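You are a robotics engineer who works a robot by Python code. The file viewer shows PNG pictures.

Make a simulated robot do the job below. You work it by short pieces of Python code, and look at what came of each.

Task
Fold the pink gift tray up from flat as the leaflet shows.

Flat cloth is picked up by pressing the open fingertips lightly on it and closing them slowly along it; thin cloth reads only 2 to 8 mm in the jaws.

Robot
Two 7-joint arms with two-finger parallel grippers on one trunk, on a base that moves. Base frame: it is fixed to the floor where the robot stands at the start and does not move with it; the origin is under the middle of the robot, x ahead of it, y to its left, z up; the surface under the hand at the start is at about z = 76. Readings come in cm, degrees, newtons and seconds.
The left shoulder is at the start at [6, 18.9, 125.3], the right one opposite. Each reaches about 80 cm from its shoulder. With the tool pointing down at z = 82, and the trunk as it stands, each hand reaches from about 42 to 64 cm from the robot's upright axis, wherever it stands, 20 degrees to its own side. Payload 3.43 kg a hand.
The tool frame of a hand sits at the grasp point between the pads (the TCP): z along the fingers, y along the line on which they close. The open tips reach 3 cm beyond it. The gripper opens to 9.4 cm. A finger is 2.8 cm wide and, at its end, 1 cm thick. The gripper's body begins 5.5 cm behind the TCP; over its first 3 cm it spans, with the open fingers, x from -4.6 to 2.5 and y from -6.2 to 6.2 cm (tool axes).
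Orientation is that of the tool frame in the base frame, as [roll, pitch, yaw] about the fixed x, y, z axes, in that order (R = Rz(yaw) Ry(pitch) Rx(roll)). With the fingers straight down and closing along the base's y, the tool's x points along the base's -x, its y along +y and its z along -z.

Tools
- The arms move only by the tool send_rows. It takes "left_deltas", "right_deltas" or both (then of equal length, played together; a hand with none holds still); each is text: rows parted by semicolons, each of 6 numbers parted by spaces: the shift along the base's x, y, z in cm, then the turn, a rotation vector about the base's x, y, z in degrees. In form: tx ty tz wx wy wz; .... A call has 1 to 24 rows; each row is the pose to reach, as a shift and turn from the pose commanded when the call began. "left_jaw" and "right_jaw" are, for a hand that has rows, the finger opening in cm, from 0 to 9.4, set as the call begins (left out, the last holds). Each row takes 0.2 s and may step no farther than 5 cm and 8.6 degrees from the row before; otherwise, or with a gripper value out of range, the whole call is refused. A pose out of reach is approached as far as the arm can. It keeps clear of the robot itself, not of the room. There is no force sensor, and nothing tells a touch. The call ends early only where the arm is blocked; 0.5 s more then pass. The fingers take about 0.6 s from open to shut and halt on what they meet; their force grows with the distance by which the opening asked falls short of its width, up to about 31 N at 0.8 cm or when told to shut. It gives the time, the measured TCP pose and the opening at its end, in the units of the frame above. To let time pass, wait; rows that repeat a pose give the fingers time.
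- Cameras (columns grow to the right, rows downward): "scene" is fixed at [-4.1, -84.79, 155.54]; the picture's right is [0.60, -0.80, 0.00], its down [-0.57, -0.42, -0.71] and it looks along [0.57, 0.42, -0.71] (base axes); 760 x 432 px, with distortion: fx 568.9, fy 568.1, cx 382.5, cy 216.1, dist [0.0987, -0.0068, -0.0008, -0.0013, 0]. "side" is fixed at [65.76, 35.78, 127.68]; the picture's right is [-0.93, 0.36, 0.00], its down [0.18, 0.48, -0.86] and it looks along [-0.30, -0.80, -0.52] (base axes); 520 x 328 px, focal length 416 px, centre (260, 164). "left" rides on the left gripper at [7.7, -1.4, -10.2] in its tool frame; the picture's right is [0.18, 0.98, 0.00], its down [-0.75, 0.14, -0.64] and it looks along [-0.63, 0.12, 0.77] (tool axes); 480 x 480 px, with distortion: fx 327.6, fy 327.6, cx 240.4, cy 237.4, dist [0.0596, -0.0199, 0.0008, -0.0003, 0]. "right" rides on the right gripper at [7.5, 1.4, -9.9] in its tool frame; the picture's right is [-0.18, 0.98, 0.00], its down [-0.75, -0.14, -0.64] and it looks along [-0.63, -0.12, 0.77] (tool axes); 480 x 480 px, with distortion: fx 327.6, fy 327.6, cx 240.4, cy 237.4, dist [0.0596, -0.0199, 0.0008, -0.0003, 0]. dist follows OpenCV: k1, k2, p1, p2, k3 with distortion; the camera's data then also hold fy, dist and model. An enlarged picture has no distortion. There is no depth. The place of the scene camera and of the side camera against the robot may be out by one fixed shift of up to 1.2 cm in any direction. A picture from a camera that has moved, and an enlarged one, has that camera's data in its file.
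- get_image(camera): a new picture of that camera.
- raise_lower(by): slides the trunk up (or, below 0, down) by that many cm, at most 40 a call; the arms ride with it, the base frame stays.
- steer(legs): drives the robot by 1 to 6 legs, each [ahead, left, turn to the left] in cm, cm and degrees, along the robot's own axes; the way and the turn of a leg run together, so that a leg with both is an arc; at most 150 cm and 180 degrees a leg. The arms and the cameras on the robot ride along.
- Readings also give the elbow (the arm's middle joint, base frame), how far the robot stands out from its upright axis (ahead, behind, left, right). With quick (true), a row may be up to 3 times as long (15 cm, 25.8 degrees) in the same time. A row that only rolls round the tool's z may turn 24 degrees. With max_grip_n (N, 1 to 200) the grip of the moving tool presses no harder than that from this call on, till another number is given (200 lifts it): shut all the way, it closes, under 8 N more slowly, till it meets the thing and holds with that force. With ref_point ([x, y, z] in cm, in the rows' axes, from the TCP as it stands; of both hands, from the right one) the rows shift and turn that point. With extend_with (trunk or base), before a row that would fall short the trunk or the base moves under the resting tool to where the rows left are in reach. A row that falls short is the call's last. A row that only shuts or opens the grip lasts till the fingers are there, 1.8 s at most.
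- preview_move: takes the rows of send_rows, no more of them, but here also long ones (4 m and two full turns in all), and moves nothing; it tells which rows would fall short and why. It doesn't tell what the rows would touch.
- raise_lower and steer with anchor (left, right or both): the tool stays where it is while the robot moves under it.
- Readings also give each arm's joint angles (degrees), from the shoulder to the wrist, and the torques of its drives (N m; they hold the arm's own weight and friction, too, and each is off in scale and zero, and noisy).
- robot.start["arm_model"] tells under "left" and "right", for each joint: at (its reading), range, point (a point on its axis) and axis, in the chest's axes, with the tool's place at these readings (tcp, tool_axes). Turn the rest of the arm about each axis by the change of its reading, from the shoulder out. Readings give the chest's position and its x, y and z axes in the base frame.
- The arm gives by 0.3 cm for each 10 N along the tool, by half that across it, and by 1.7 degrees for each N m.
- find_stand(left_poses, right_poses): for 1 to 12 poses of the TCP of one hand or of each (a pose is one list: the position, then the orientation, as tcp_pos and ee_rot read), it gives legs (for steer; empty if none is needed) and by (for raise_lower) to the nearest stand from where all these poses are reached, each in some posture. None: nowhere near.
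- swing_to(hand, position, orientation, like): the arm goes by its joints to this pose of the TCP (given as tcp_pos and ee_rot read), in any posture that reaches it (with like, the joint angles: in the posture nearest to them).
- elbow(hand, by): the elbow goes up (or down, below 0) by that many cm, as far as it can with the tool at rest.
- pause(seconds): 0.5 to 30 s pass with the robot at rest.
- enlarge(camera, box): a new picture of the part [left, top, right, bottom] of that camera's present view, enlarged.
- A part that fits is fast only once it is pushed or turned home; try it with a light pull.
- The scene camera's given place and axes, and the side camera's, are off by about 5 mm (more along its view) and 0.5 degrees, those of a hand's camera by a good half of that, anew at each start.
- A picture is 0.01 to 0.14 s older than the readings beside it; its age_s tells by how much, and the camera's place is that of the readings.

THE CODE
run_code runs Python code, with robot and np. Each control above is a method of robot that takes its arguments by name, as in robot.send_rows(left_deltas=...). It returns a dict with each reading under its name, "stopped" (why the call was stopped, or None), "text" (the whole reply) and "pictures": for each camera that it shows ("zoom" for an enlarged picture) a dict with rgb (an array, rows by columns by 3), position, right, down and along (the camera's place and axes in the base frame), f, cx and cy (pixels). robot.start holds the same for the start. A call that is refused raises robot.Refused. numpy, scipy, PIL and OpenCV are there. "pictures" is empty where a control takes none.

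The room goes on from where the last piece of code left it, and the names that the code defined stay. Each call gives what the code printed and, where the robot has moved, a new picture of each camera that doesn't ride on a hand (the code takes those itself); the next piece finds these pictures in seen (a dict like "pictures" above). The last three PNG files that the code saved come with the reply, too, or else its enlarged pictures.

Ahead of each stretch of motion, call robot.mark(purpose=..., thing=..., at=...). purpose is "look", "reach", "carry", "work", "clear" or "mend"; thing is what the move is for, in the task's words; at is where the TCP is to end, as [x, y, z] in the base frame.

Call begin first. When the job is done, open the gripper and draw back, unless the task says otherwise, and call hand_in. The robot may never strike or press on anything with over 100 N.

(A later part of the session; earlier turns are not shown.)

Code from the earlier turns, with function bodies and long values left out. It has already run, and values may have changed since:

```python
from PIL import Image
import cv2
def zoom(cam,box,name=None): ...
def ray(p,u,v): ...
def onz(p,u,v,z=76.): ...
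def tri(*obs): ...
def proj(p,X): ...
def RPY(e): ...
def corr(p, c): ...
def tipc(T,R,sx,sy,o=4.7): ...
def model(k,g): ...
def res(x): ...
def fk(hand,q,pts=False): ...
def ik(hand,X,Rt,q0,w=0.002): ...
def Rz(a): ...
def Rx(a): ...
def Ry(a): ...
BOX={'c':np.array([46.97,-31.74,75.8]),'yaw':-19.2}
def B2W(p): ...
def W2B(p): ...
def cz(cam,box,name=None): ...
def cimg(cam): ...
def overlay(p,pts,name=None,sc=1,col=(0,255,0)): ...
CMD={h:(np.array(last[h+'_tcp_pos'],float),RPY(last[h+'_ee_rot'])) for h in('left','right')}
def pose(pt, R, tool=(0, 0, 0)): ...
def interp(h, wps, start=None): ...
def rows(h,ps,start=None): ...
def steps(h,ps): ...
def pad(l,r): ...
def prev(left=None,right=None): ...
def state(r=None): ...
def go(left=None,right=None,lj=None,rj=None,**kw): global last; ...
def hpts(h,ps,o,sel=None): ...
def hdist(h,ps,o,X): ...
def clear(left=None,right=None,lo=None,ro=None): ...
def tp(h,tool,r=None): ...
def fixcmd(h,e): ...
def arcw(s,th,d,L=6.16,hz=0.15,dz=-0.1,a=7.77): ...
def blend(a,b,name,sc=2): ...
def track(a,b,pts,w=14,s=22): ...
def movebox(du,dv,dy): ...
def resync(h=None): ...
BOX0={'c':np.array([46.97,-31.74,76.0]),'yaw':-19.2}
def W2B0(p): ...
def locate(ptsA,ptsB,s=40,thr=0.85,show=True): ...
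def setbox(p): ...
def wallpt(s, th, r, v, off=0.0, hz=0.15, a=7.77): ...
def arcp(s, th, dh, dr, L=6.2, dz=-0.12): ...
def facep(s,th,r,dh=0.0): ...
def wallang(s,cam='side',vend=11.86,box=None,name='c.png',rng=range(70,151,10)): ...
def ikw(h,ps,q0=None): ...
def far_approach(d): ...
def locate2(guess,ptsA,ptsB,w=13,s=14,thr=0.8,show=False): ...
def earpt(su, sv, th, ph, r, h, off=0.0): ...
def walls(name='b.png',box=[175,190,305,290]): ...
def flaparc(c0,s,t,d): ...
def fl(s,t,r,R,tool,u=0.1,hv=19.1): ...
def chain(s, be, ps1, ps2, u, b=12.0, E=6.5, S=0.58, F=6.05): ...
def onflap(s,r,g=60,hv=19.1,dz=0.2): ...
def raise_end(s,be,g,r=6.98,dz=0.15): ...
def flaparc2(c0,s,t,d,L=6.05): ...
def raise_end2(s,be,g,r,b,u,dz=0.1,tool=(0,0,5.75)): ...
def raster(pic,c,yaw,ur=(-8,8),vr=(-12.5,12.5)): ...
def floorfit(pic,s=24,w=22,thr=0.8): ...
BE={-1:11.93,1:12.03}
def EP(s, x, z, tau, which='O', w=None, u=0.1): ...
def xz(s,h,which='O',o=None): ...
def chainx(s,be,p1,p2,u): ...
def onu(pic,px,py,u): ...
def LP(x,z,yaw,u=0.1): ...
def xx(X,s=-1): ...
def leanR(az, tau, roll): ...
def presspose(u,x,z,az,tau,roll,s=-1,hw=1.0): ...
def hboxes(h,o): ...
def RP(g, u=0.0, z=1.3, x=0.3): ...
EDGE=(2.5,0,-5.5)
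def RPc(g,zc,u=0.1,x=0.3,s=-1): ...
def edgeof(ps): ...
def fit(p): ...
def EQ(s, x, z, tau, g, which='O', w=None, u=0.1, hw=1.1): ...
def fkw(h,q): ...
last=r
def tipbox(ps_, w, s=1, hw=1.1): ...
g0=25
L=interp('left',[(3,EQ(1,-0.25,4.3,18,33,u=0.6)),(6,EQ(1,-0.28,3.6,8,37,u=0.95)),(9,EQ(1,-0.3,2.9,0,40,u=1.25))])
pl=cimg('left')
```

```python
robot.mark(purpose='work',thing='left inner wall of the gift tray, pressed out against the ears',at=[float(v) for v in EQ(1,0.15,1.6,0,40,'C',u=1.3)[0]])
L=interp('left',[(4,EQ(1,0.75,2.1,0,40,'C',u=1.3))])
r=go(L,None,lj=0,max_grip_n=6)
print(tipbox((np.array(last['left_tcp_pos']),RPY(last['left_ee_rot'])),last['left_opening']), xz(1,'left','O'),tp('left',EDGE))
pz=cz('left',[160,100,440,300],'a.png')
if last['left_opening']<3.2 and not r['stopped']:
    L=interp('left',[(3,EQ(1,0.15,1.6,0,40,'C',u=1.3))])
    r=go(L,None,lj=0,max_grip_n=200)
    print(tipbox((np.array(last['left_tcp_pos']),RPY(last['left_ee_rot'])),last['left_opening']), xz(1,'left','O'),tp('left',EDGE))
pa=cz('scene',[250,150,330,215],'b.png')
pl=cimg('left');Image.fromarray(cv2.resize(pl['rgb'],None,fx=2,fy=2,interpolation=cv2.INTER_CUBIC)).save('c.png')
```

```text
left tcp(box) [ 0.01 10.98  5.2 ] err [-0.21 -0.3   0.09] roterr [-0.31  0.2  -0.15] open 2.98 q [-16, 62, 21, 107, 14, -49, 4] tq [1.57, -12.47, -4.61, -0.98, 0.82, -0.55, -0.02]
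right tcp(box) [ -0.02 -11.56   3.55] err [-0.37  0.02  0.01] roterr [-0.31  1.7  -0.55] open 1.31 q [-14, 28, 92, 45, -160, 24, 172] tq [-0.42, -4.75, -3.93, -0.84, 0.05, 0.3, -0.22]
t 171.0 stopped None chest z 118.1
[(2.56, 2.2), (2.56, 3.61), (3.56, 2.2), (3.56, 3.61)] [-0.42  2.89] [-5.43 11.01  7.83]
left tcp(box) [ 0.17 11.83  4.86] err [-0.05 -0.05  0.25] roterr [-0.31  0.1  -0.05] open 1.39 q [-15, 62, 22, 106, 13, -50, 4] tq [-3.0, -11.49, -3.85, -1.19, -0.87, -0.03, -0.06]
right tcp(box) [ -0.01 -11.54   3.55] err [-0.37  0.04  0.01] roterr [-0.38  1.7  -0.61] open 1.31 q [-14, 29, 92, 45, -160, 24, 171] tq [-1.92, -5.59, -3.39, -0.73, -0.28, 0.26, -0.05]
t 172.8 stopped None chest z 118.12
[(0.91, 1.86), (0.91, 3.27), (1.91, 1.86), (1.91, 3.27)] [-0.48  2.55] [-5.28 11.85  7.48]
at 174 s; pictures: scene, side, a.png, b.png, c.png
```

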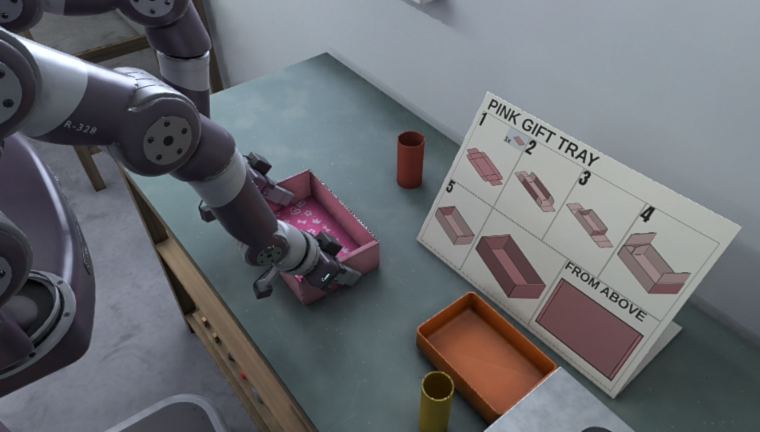

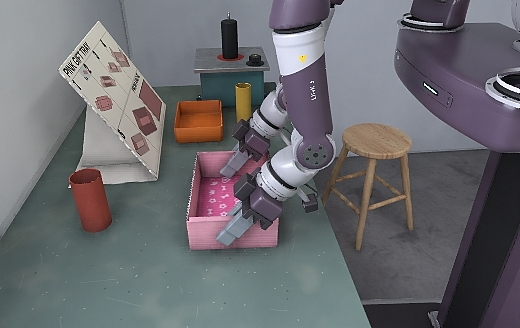

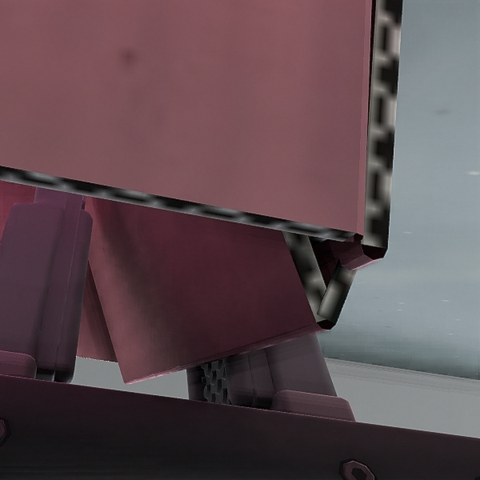

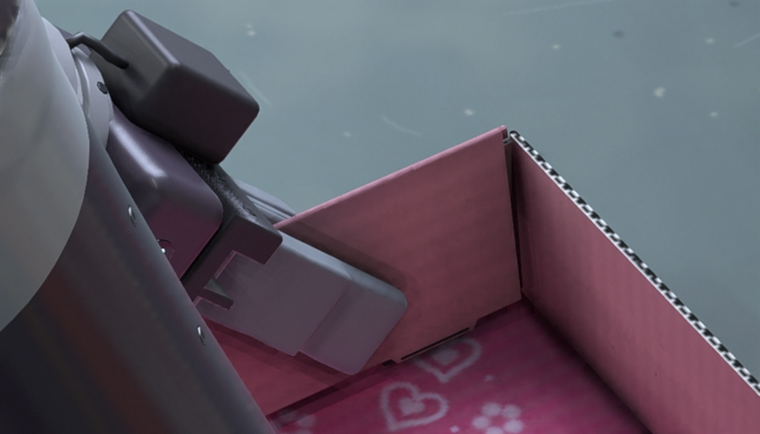

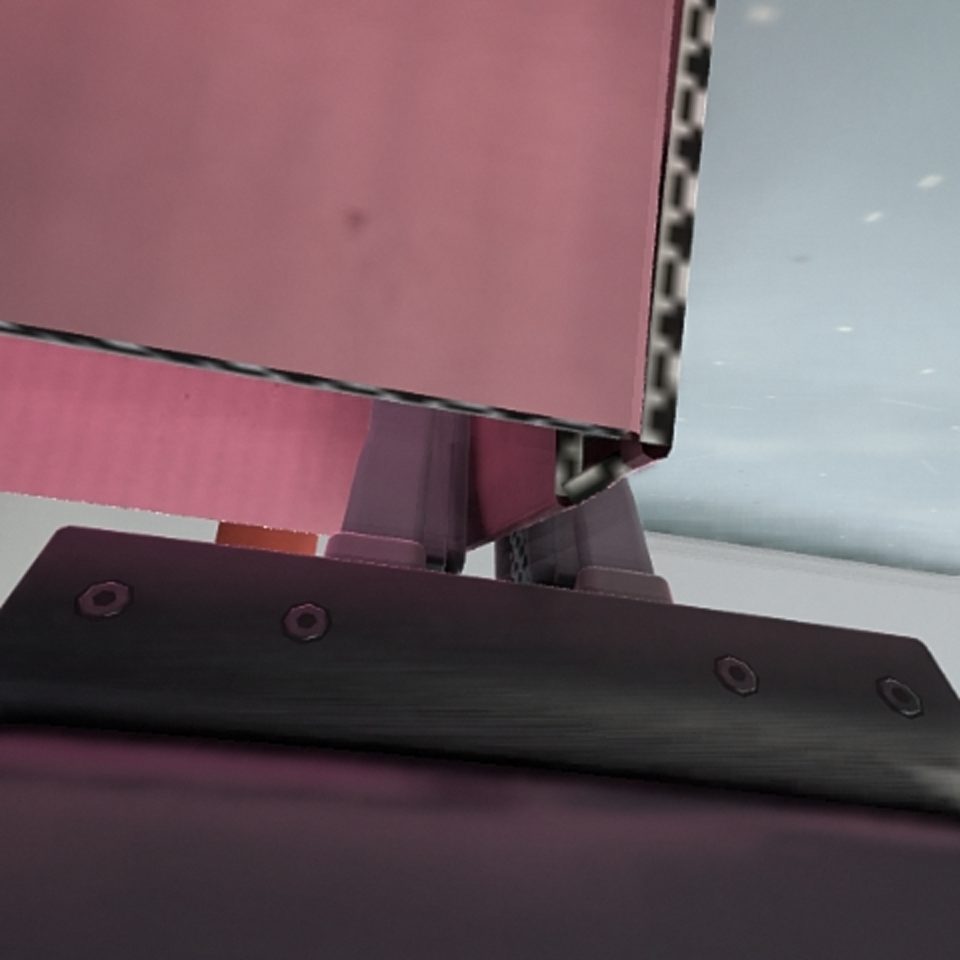

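```python
pa0=cz('scene',[285,188,310,210],'a.png')
L=interp('left',[(4,EQ(1,0.18,0.55,0,40,'C',u=1.25))])
robot.mark(purpose='work',thing='top of the left inner wall, pressed down into its slots',at=[float(v) for v in EQ(1,0.18,0.6,0,40,'C',u=1.25)[0]])
r=go(L,None,lj=0,max_grip_n=9)
print(tipbox((np.array(last['left_tcp_pos']),RPY(last['left_ee_rot'])),last['left_opening']), xz(1,'left','O'),tp('left',EDGE))
pa=cz('scene',[285,188,310,210],'b.png')
pz=cz('left',[220,190,360,310],'c.png')
```

```text
left tcp(box) [ 0.22 11.86  4.21] err [0.06 0.01 0.65] roterr [-0.31  0.5  -0.05] open 1.43 q [-15, 63, 22, 105, 13, -50, 4] tq [-0.99, -7.1, -1.13, -0.3, -0.4, 1.1, -0.12]
right tcp(box) [ -0.02 -11.55   3.55] err [-0.38  0.03  0.01] roterr [-0.38  1.7  -0.61] open 1.31 q [-14, 29, 92, 45, -160, 24, 171] tq [-1.59, -5.21, -3.46, -0.49, -0.11, 0.18, -0.1]
t 174.8 stopped None chest z 118.13
[(0.91, 1.2), (0.9, 2.6), (1.91, 1.2), (1.9, 2.6)] [-0.53  1.89] [-5.2  11.88  6.86]
at 175 s; pictures: scene, side, a.png, b.png, c.png
```

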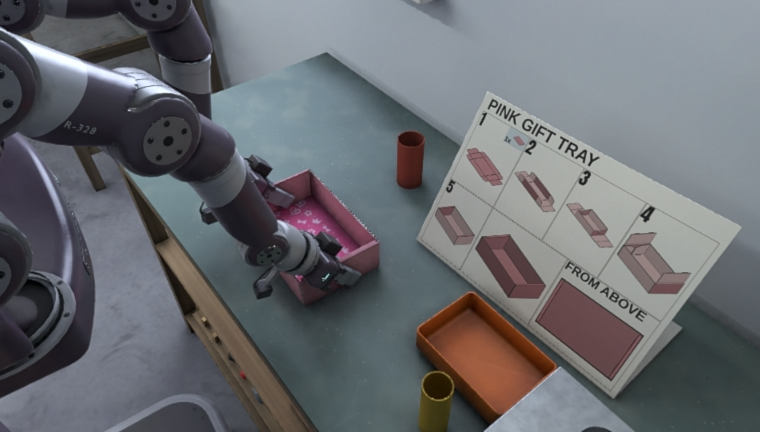

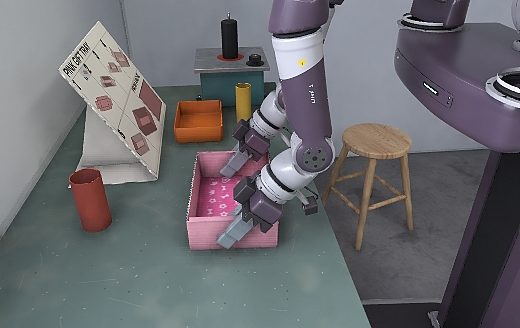

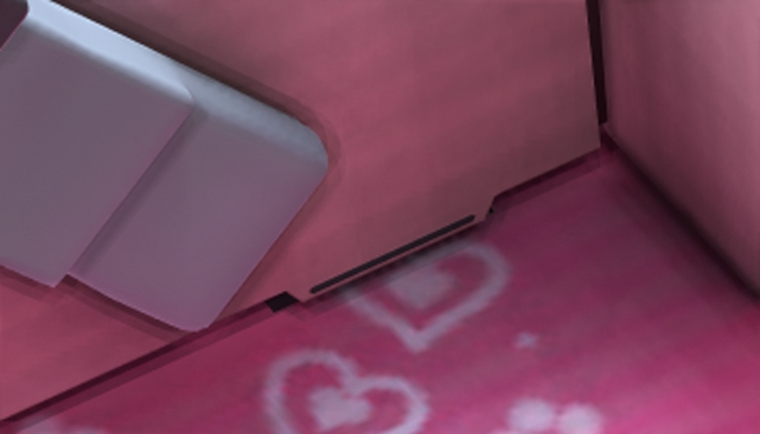

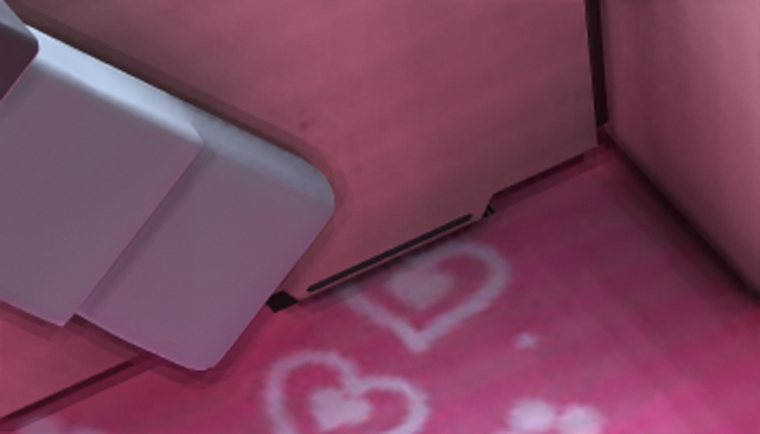

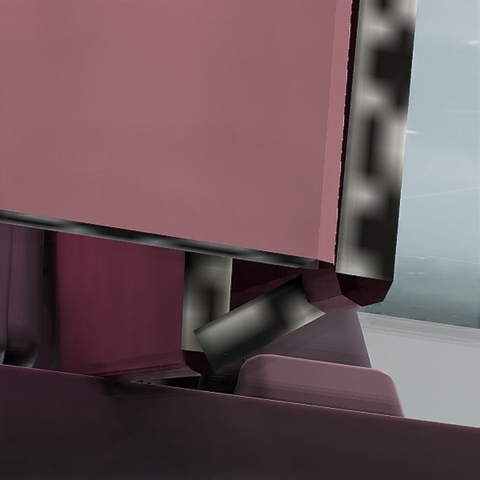

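```python
P_=lambda z,x=0.18:EQ(1,x,z,0,40,'C',u=1.25)
r=go([P_(0.55),P_(0.5)],None,lj=0,max_grip_n=200)
print(tp('left',EDGE))
pa0=cz('scene',[285,188,310,210],'a.png')
r=go([P_(0.3),P_(0.18),P_(0.15,0.22)],None,lj=0,max_grip_n=3)
print(tp('left',EDGE))
pa=cz('scene',[285,188,310,210],'b.png')
pz=cz('left',[220,190,360,310],'c.png')
```

```text
left tcp(box) [ 0.22 11.91  4.18] err [0.05 0.06 0.67] roterr [ 0.   0.6 -0.2] open 1.24 q [-15, 63, 22, 105, 13, -49, 4] tq [-1.03, -7.3, -0.88, 0.19, -0.39, 0.98, 0.14]
right tcp(box) [ -0.02 -11.56   3.55] err [-0.38  0.02  0.01] roterr [-0.38  1.7  -0.61] open 1.31 q [-14, 29, 92, 45, -160, 24, 171] tq [-1.04, -5.21, -3.84, -0.31, -0.05, -0.07, -0.18]
t 175.6 stopped None chest z 118.19
[-5.21 11.93  6.84]
left tcp(box) [ 0.13 11.87  3.73] err [-0.03  0.06  0.57] roterr [-0.24  1.2   0.21] open 1.47 q [-15, 64, 21, 105, 14, -48, 4] tq [-2.04, -6.9, -0.45, 0.5, -0.95, 1.1, 0.11]
right tcp(box) [ -0.02 -11.56   3.55] err [-0.38  0.02  0.01] roterr [-0.31  1.7  -0.45] open 1.31 q [-14, 29, 92, 45, -160, 24, 171] tq [-1.65, -5.48, -3.47, -0.43, -0.34, 0.06, -0.02]
t 176.6 stopped None chest z 118.19
[-5.26 11.86  6.45]
at 178 s; pictures: scene, side, a.png, b.png, c.png
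```

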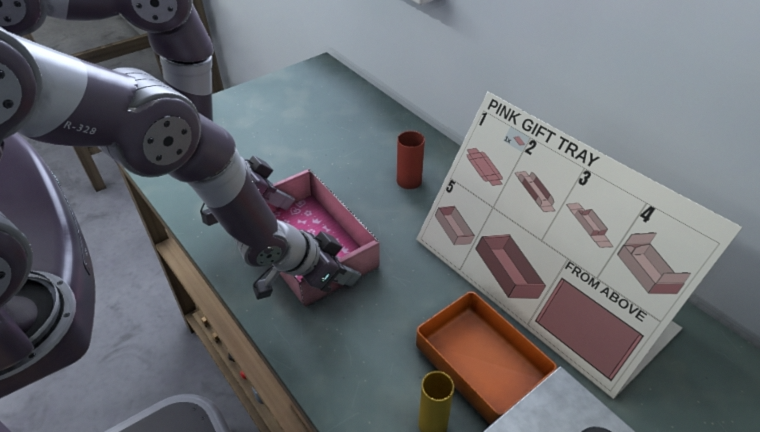

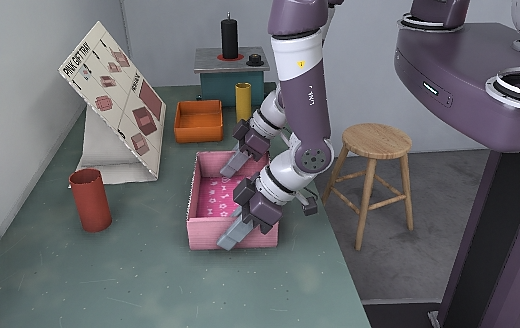

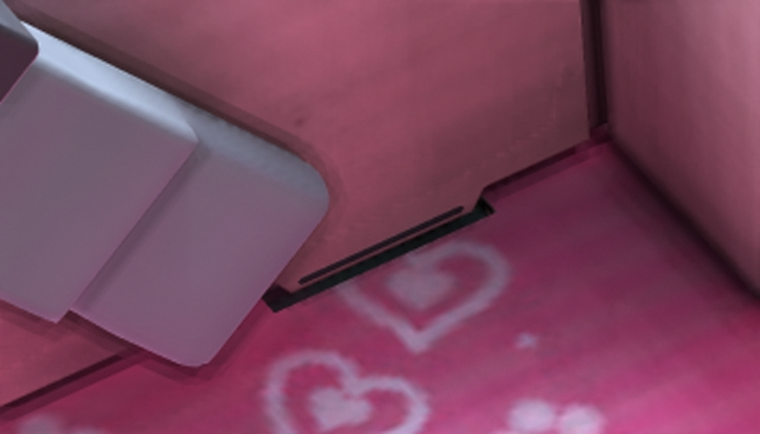

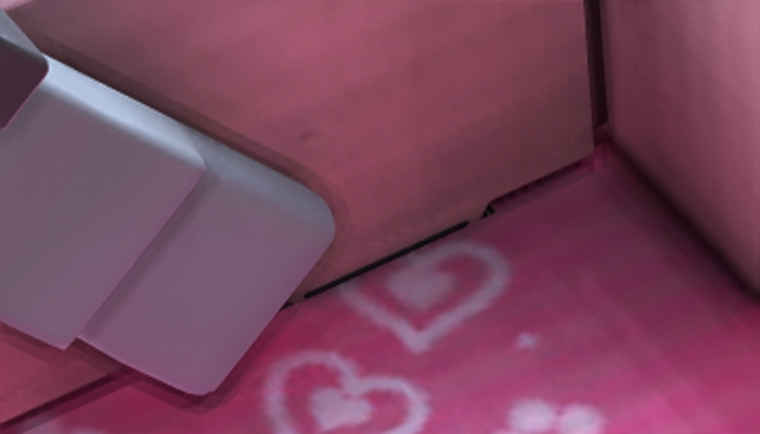

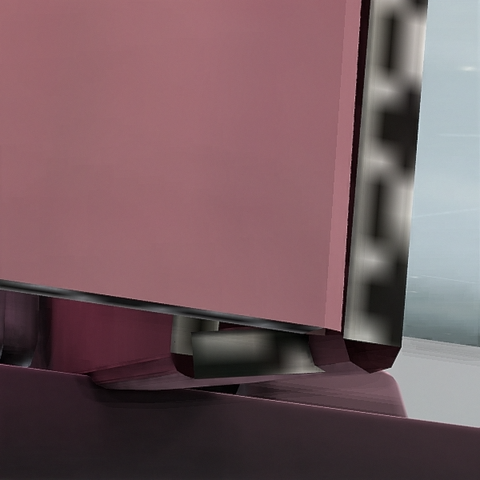

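```python
r=go([P_(-0.1,0.22),P_(-0.3,0.22)],None,lj=2.0)
print(tp('left',EDGE))
pa2=cz('scene',[285,188,310,210],'a.png')
pz2=cz('left',[220,190,360,310],'b.png')
pd=cz('side',[195,160,245,190],'c.png')
```

```text
left tcp(box) [-0.03 11.75  3.58] err [-0.19 -0.06  0.87] roterr [-0.39  1.8  -0.41] open 2.03 q [-14, 64, 21, 104, 12, -47, 4] tq [-0.29, -5.59, -0.35, -0.4, -0.2, 0.82, -0.02]
right tcp(box) [ -0.03 -11.57   3.56] err [-0.39  0.01  0.02] roterr [-0.23  1.7  -0.49] open 1.31 q [-14, 29, 92, 45, -160, 24, 171] tq [-1.31, -5.55, -2.97, -0.56, -0.21, 0.19, -0.04]
t 178.7 stopped None chest z 118.19
[-5.39 11.8   6.36]
at 179 s; pictures: scene, side, a.png, b.png, c.png
```

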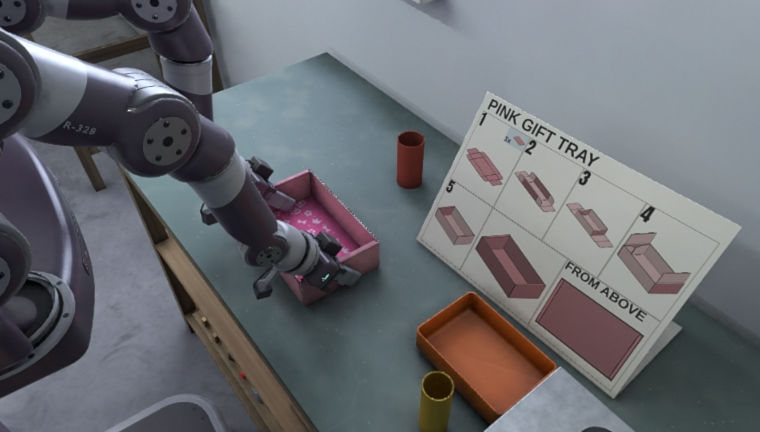

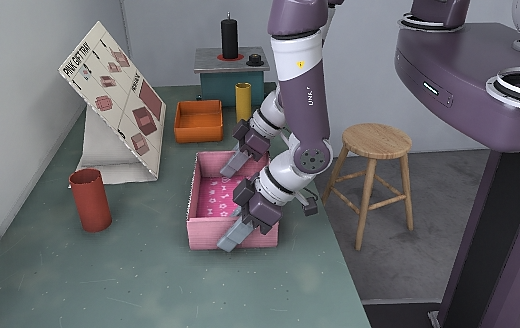

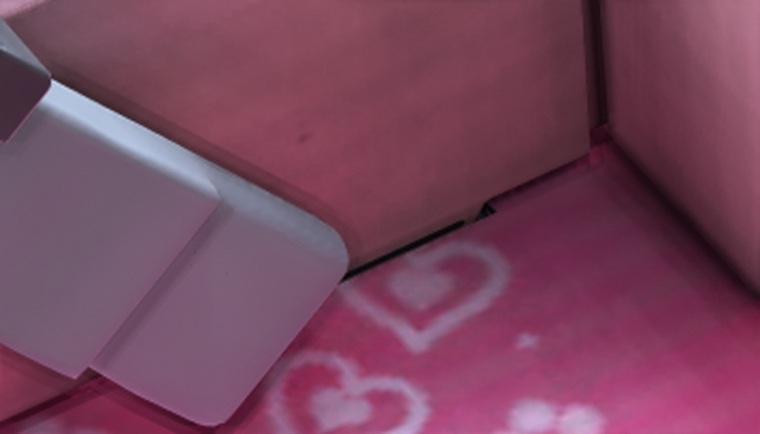

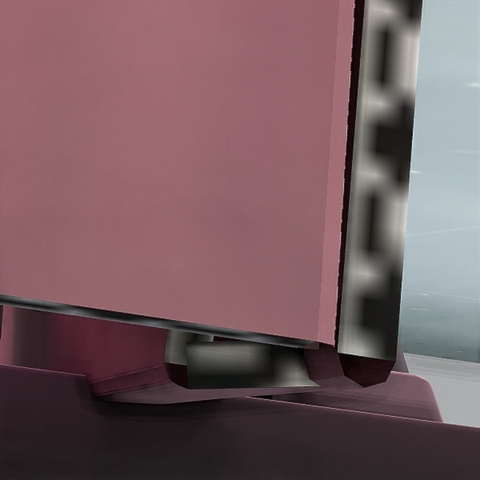

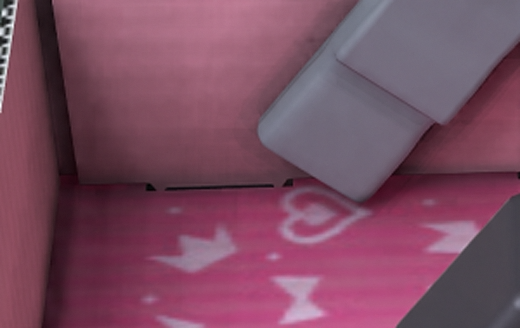

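```python
def shifted(h,d,R=None):
    p,R0=CMD[h];return (p+Rz(BOX['yaw'])@np.array(d,float),R0 if R is None else R)
L=interp('left',[(1,shifted('left',[0,0,1.0])),(3,shifted('left',[-1.2,0,5.0])),(5,shifted('left',[-3.2,0.3,11.0])),(8,shifted('left',[-7,3,19.0]))])
Rr=interp('right',[(1,shifted('right',[0,0,0.6])),(3,shifted('right',[-1.2,0,4.4])),(5,shifted('right',[-3.2,-0.3,10.4])),(8,shifted('right',[-7,-3,18.4]))])
prev(L,Rr)
print(clear(L,Rr,5,5))
for h,P in(('left',L),('right',Rr)):
    q=None
    for p_ in P[1::2]:
        q,e=ikw(h,p_,q);print(h,np.round(q),round(e,2))
```

```text
L steps (np.float64(3.3), np.float64(0.0)) 8
R steps (np.float64(3.32), np.float64(0.0)) 8
every row is in reach
[12.39 12.37 12.39 12.54 12.99 14.09 15.94 18.39]
left [-15.  61.  22. 107.  14. -50.   4.] 0.0
left [-16.  51.  22. 118.  14. -50.   4.] 0.0
left [-16.  39.  21. 129.  15. -49.   4.] 0.0
left [-12.  27.  20. 140.  12. -47.   2.] 0.0
right [ -15.   23.   93.   48. -158.   25.  170.] 0.29
right [ -15.    8.   93.   64. -158.   25.  170.] 0.21
right [ -14.  -10.   91.   81. -159.   22.  170.] 0.0
right [ -11.  -16.   76.  103. -162.   23.  170.] 0.36
at 179 s; pictures: scene, side
```

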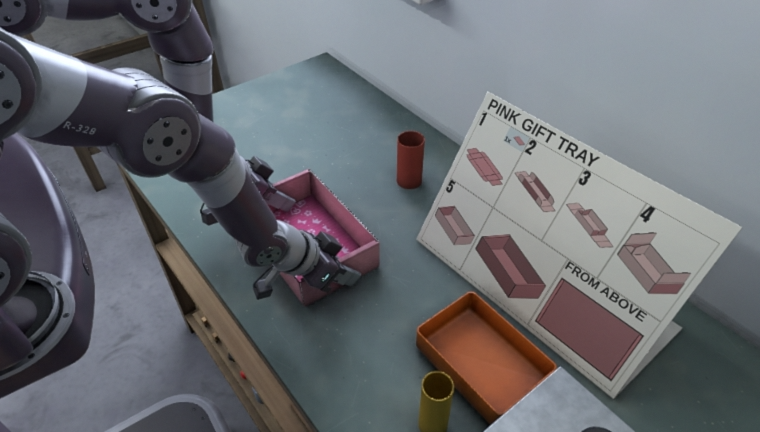

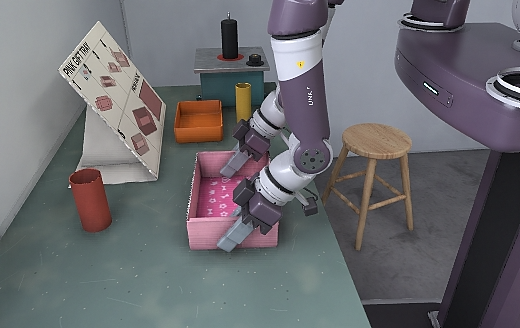

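```python
L0,R0_=CMD['left'],CMD['right']
Lall,Rall=L,Rr
robot.mark(purpose='clear',thing='folded gift tray',at=[float(v) for v in Lall[-1][0]])
r=go(Lall[:2],Rall[:2],lj=5.5,rj=5.5,max_grip_n=200)
print(tp('left',EDGE),tp('right',EDGE))
pa2=cz('scene',[270,160,330,215],'a.png')
pd=cz('side',[195,145,245,190],'b.png')
zl=cz('left',[220,60,400,240]);zr=cz('right',[120,60,300,240])
Image.fromarray(np.hstack([zl['rgb'],zr['rgb']])).save('c.png')
```

```text
left tcp(box) [-0.11 11.88  5.39] err [ 0.14  0.08 -0.04] roterr [-0.08 -0.1   0.14] open 5.53 q [-15, 60, 24, 106, 14, -51, 4] tq [0.19, -13.8, -4.77, -1.18, 0.06, -0.75, -0.02]
right tcp(box) [ -0.15 -11.62   5.53] err [-0.1  -0.06 -0.15] roterr [-0.38 -0.1  -0.62] open 5.52 q [-14, 24, 92, 51, -160, 28, 173] tq [-0.23, -8.49, -6.91, -2.88, -0.12, 0.79, -0.05]
t 180.7 stopped None chest z 118.39
[-5.56 11.87  7.99] [ -5.61 -11.55   8.13]
at 181 s; pictures: scene, side, a.png, b.png, c.png
```

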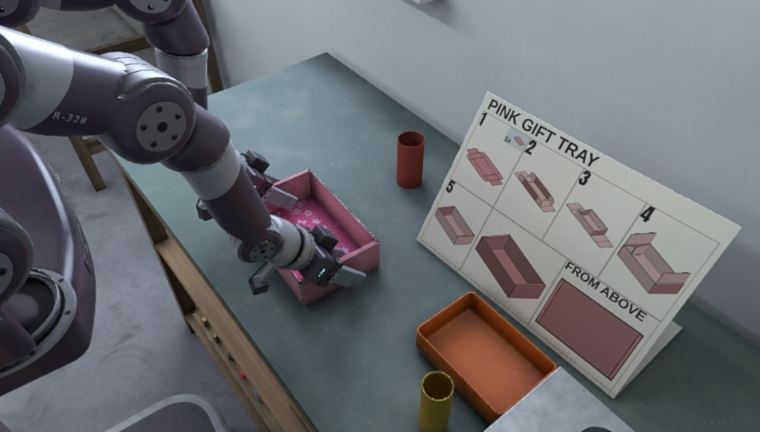

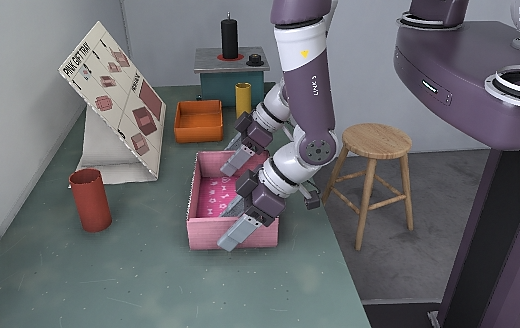

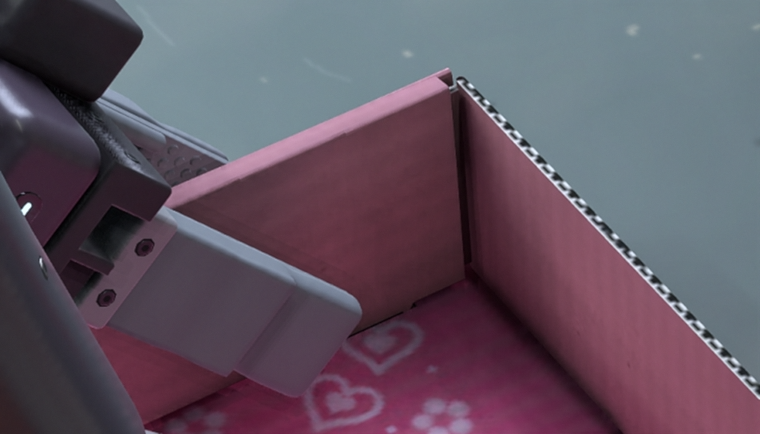

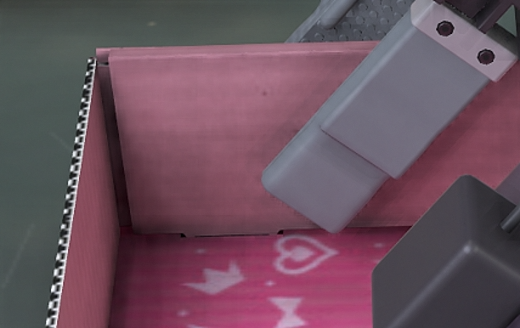

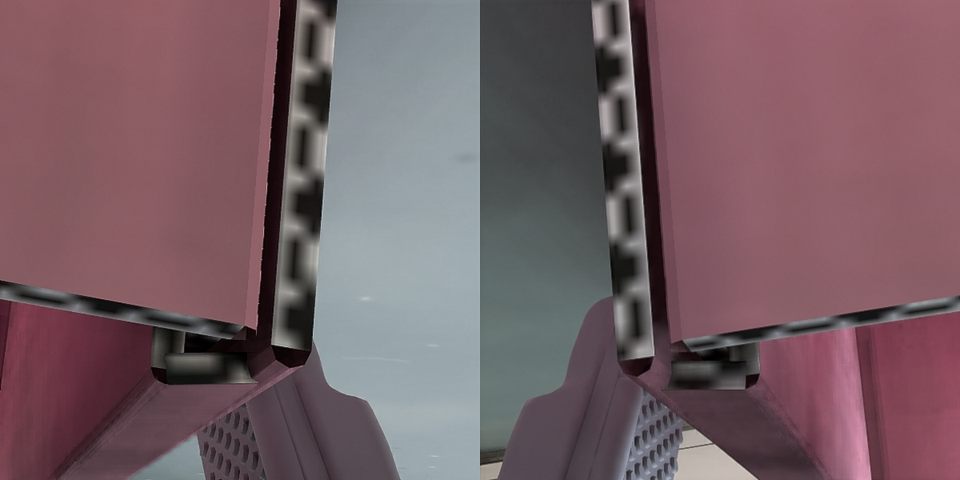

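```python
def armpts(h,ps_,q0=None):
    q,e=ikw(h,ps_,q0);ch=np.array(last['chest position']);CA=np.array(last['chest axes']).T
    X,R,Pn=fk(h,q,True);Pn=[ch+CA@p for p in Pn]
    return q,e,Pn
def segd(a,b,c,d):
    t=np.linspace(0,1,60)[:,None];A=a+(b-a)*t;B=c+(d-c)*t
    return np.min(np.linalg.norm(A[:,None]-B[None],axis=2))
SCp=np.array([-4.1,-84.79,155.54]);SDp=np.array([65.76,35.78,127.68])
def occl(h,ps_,cam,tgts):
    q,e,Pn=armpts(h,ps_);o=[]
    for t in tgts:
        T=B2W(t);line=T+(cam-T)*np.linspace(0,1,120)[:,None]
        d1=hdist(h,ps_,5.5,line)
        d2=min(segd(T,cam,Pn[1],Pn[3])-6.5,segd(T,cam,Pn[3],Pn[5])-5.5)
        o.append(round(float(min(d1,d2)),1))
    return o,np.round(q).astype(int).tolist(),round(float(e),2)
TL=[[-4,11.2,0.3],[4,11.2,0.3]];TR=[[-4,-11.1,0.3],[4,-11.1,0.3]]
for d in([-7,-3,17],[-5,-12,16],[-4,-18,16],[0,-14,18],[-6,-22,18],[5,-6,20]):
    for g in(40,):
        print('R',d,occl('right',shifted('right',d),SCp,TL),occl('right',shifted('right',d),SDp,TR)[0])
for d in([-7,3,17],[-7,10,16],[-9,12,14],[-10,6,14]):
    print('L',d,occl('left',shifted('left',d),SDp,TR),occl('left',shifted('left',d),SCp,TL)[0])
```

```text
R [-7, -3, 17] ([0.0, 0.0], [-11, -16, 73, 107, -161, 24, 170], 0.42) [16.2, 18.7]
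R [-5, -12, 16] ([-1.5, 0.0], [4, -16, 79, 94, -162, 15, 159], 2.7) [20.0, 21.6]
R [-4, -18, 16] ([-2.7, -3.9], [14, -16, 84, 81, -162, 4, 150], 3.8) [23.4, 24.5]
R [0, -14, 18] ([0.0, -1.9], [8, -16, 85, 75, -162, 1, 154], 2.26) [23.3, 23.0]
R [-6, -22, 18] ([-3.1, -0.0], [34, -16, 80, 88, -75, -23, 46], 0.01) [27.5, 29.0]
R [5, -6, 20] ([1.9, 0.0], [-2, -10, 80, 70, -162, 1, 162], 0.0) [22.3, 20.3]
L [-7, 3, 17] ([2.1, 6.5], [-13, 26, 20, 141, 13, -47, 2], 0.0) [13.2, 14.3]
L [-7, 10, 16] ([1.4, 6.3], [7, 27, 21, 141, -4, -50, -1], 0.0) [17.4, 18.9]
L [-9, 12, 14] ([3.7, 8.4], [13, 31, 25, 141, -9, -57, -4], 0.0) [17.7, 20.2]
L [-10, 6, 14] ([4.2, 9.4], [-6, 31, 27, 143, 5, -60, 3], 0.0) [13.5, 16.2]
at 181 s; pictures: none, as the robot has not moved
```

```python
for d in([0,0,15],[2,0,16],[3,0,18],[4,-2,17],[2,2,17],[5,0,19],[6,-2,18]):
    print('R',d,occl('right',shifted('right',d),SCp,TL),occl('right',shifted('right',d),SDp,TR)[0])
L=interp('left',[(2,shifted('left',[-1.2,0,5.0])),(4,shifted('left',[-3.5,1.0,10.5])),(7,shifted('left',[-8,7,15.0]))])
Rr=interp('right',[(2,shifted('right',[0,0,5.0])),(4,shifted('right',[0.8,-0.2,10.8])),(7,shifted('right',[4,-2,17.5]))])
prev(L,Rr);print(clear(L,Rr,5.5,5.5))
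```

```text
R [0, 0, 15] ([0.0, 0.0], [-14, -6, 79, 82, -151, 17, 162], 0.0) [13.5, 13.0]
R [2, 0, 16] ([0.0, 0.2], [-13, -2, 74, 81, -149, 14, 159], 0.0) [15.0, 13.6]
R [3, 0, 18] ([0.5, 1.3], [-13, -1, 68, 84, -145, 13, 155], 0.0) [17.0, 15.3]
R [4, -2, 17] ([0.2, 0.0], [-9, -1, 73, 77, -153, 10, 159], 0.0) [17.7, 15.6]
R [2, 2, 17] ([0.7, 1.9], [-17, 0, 68, 85, -141, 16, 154], 0.0) [14.8, 13.4]
R [5, 0, 19] ([2.6, 1.4], [-12, 4, 60, 84, -142, 11, 151], 0.0) [18.7, 16.3]
R [6, -2, 18] ([2.2, 0.0], [-8, 4, 66, 78, -150, 9, 155], 0.0) [19.4, 16.7]
L steps (np.float64(3.3), np.float64(0.0)) 7
R steps (np.float64(2.95), np.float64(0.0)) 7
every row is in reach
[12.32 12.37 12.73 13.57 15.2  17.89 21.37]
at 181 s; pictures: scene, side
```

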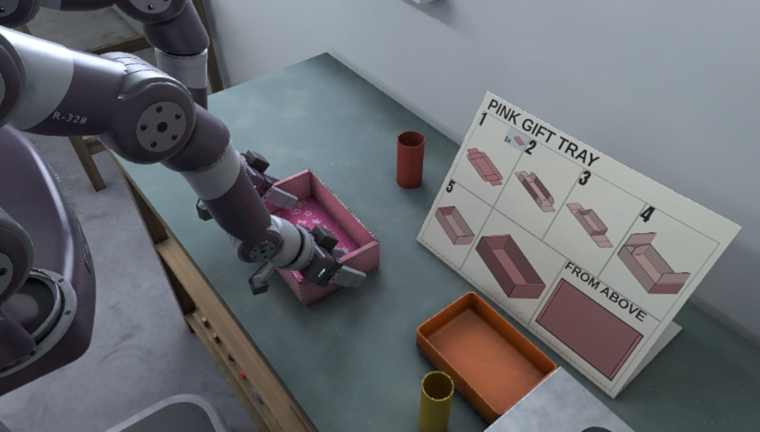

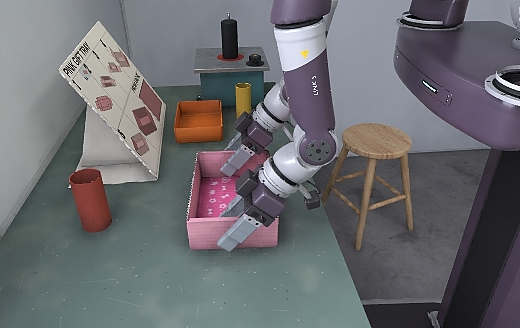

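```python
Rr=interp('right',[(2,shifted('right',[0,0,5.0])),(4,shifted('right',[0.6,0.1,11.0])),(7,shifted('right',[3.5,1,20]))])
prev(L,Rr)
robot.mark(purpose='clear',thing='folded gift tray',at=[float(v) for v in L[-1][0]])
r=go(L,Rr)
pa2=cz('scene',[225,165,335,240],'a.png')
pd=cz('side',[188,145,282,200],'b.png')
pa3=cz('scene',[210,150,410,315],'c.png')
```

```text
L steps (np.float64(3.3), np.float64(0.0)) 7
R steps (np.float64(3.28), np.float64(0.0)) 7
every row is in reach
left tcp(box) [-7.98 18.79 20.58] err [ 0.27 -0.01  0.15] roterr [-0.15 -0.2   0.08] open 5.53 q [-2, 22, 31, 137, 3, -51, 1] tq [-0.44, -8.98, -4.65, -1.49, 0.07, -0.72, -0.04]
right tcp(box) [  3.46 -10.8   25.35] err [ 0.01 -0.23 -0.33] roterr [-0.38  0.   -0.72] open 5.52 q [-14, -1, 63, 86, -132, 12, 142] tq [-0.71, -7.66, -9.47, -4.44, -0.14, 0.63, -0.06]
t 182.6 stopped None chest z 118.12
at 183 s; pictures: scene, side, a.png, b.png, c.png
```

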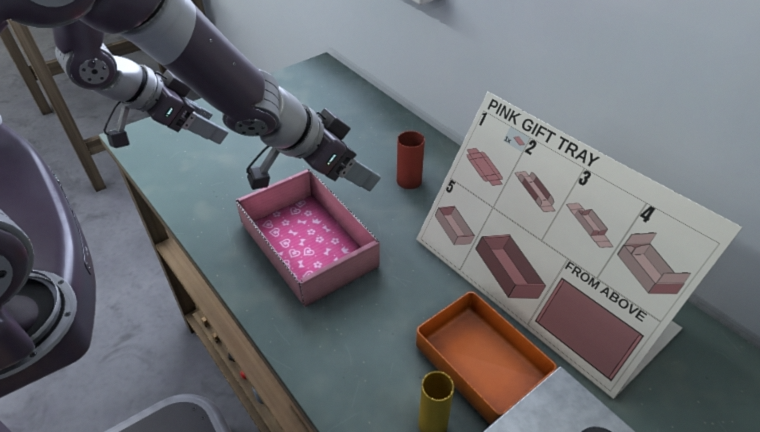

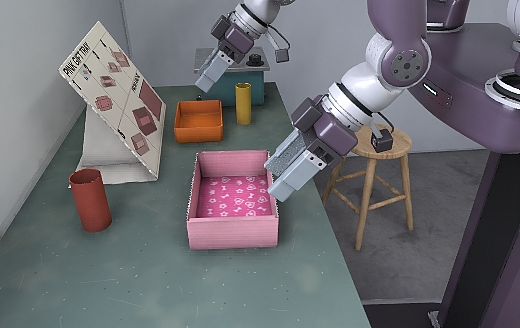

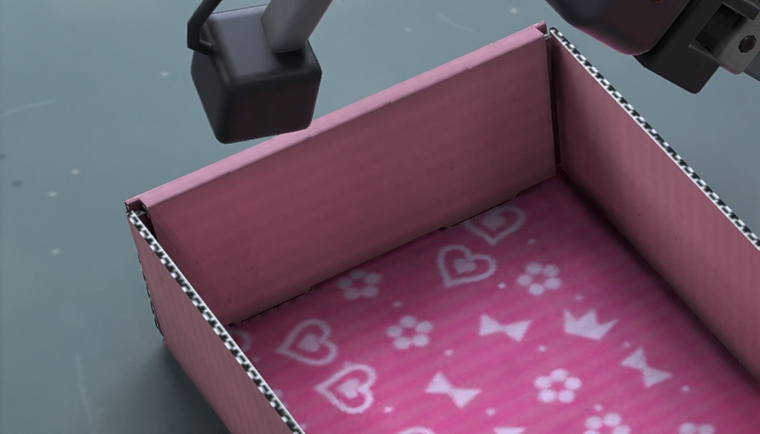

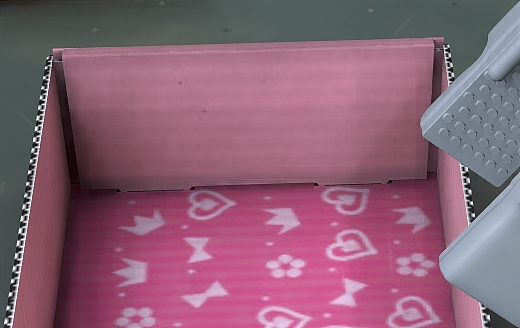

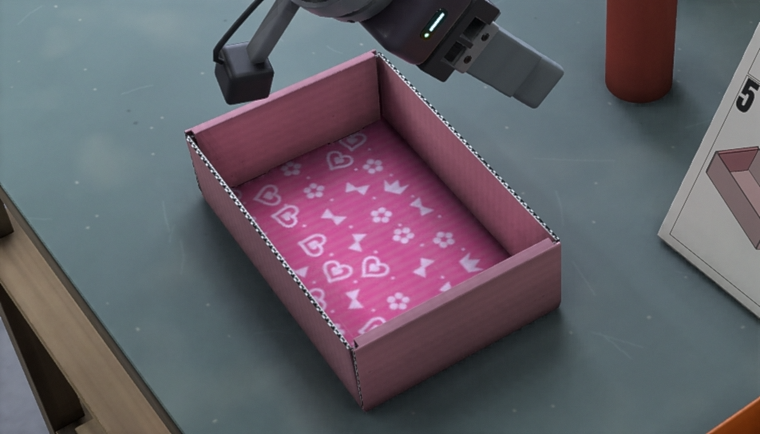

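```python
before=cz('scene',[210,150,410,315])
r=robot.pause(seconds=6);last=r
ps=cz('scene',[210,150,410,315]);pd=cz('side',[170,140,300,260])
d=np.abs(cv2.GaussianBlur(ps['rgb'],(5,5),0).astype(int)-cv2.GaussianBlur(before['rgb'],(5,5),0).astype(int)).max(2);print('change max',d.max(),np.percentile(d,99.9))
fs=floorfit(cz('scene',[230,180,380,310]))
pts=[B2W(wallpt(su,90,6.19,v)) for su in(-1,1) for v in(-11.65,0,11.65)]+[B2W([u,s*BE[s],6.55]) for s in(-1,1) for u in(-7.7,0,7.7)]
a=overlay(ps,np.array(pts),None,1);Image.fromarray(a).save('a.png')
overlay(pd,np.array(pts),'b.png',1)
cz('scene',[410,80,750,400],'c.png')
print(BOX,BOX0)
```

```text
change max 132 66.0
shift [-0.03 -0.1  -0.66] n 68 med 0.006 at [0.55 1.88]
{'c': array([ 45.97, -31.3 ,  76.  ]), 'yaw': np.float64(-17.50398794391193)} {'c': array([ 46.97, -31.74,  76.  ]), 'yaw': -19.2}
at 189 s; pictures: scene, side, a.png, b.png, c.png
```

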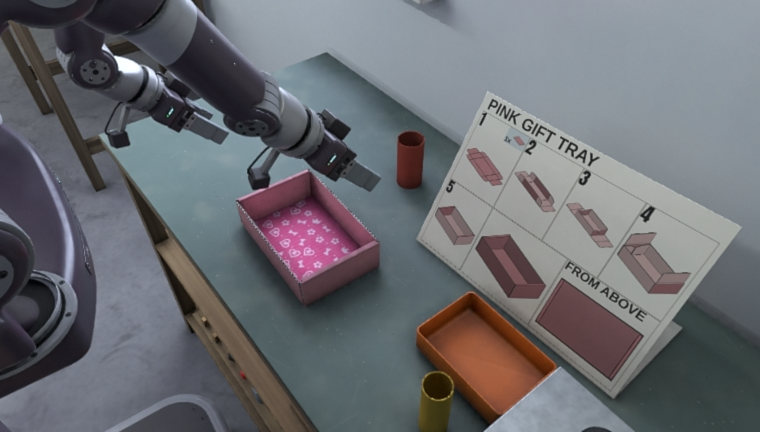

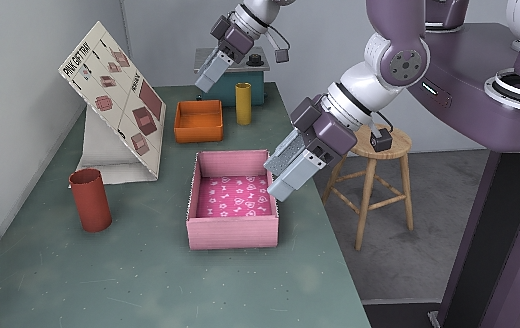

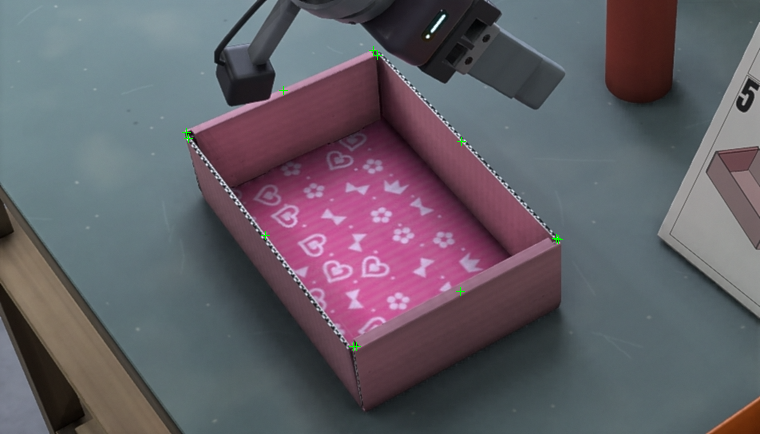

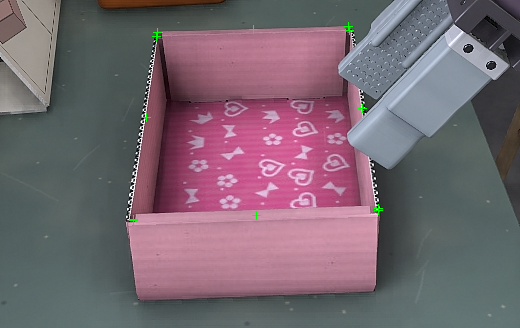

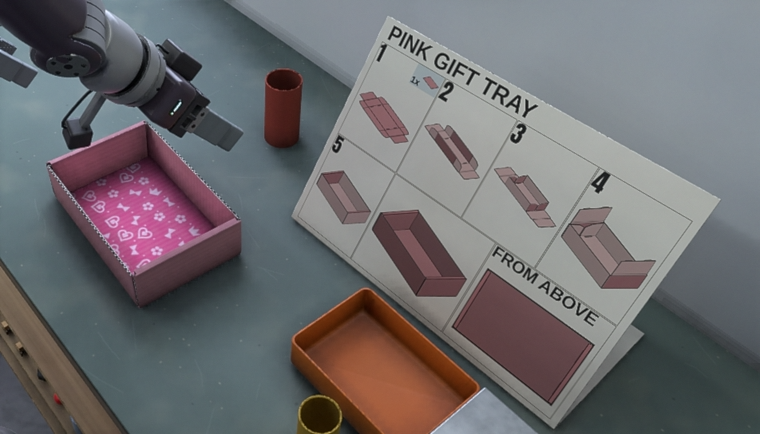

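```python
Image.fromarray(np.clip(d*3,0,255).astype(np.uint8)).save('a.png')
pa4=cz('scene',[225,165,335,240],'b.png')
pd4=cz('side',[188,145,282,200],'c.png')
```

```text
at 189 s; pictures: a.png, b.png, c.png
```

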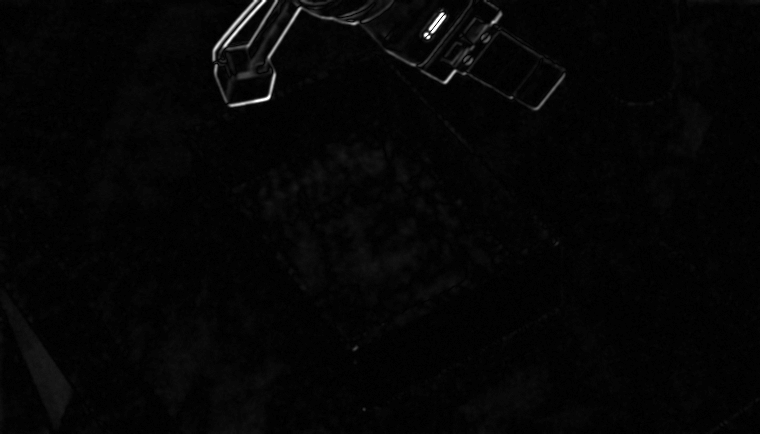

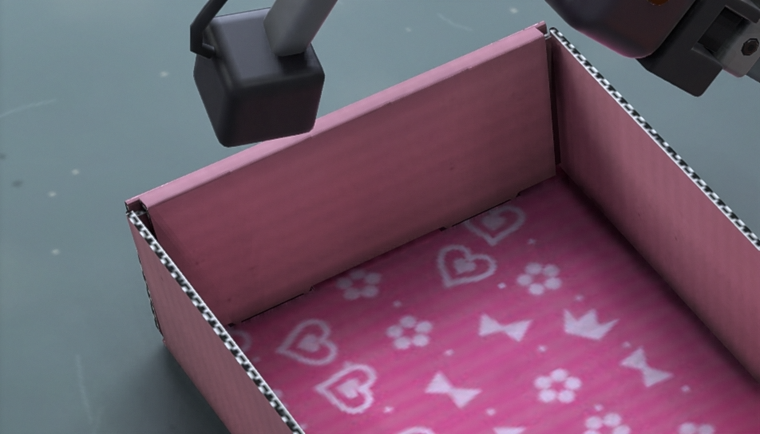

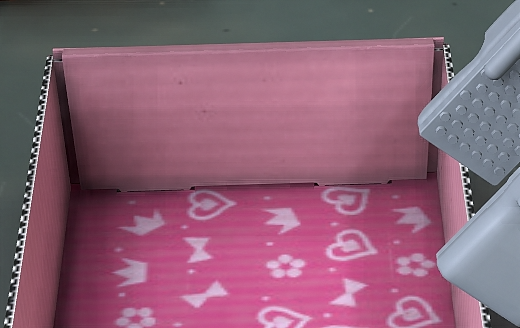

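Request:
hand_in()

```text
Handed in.
```

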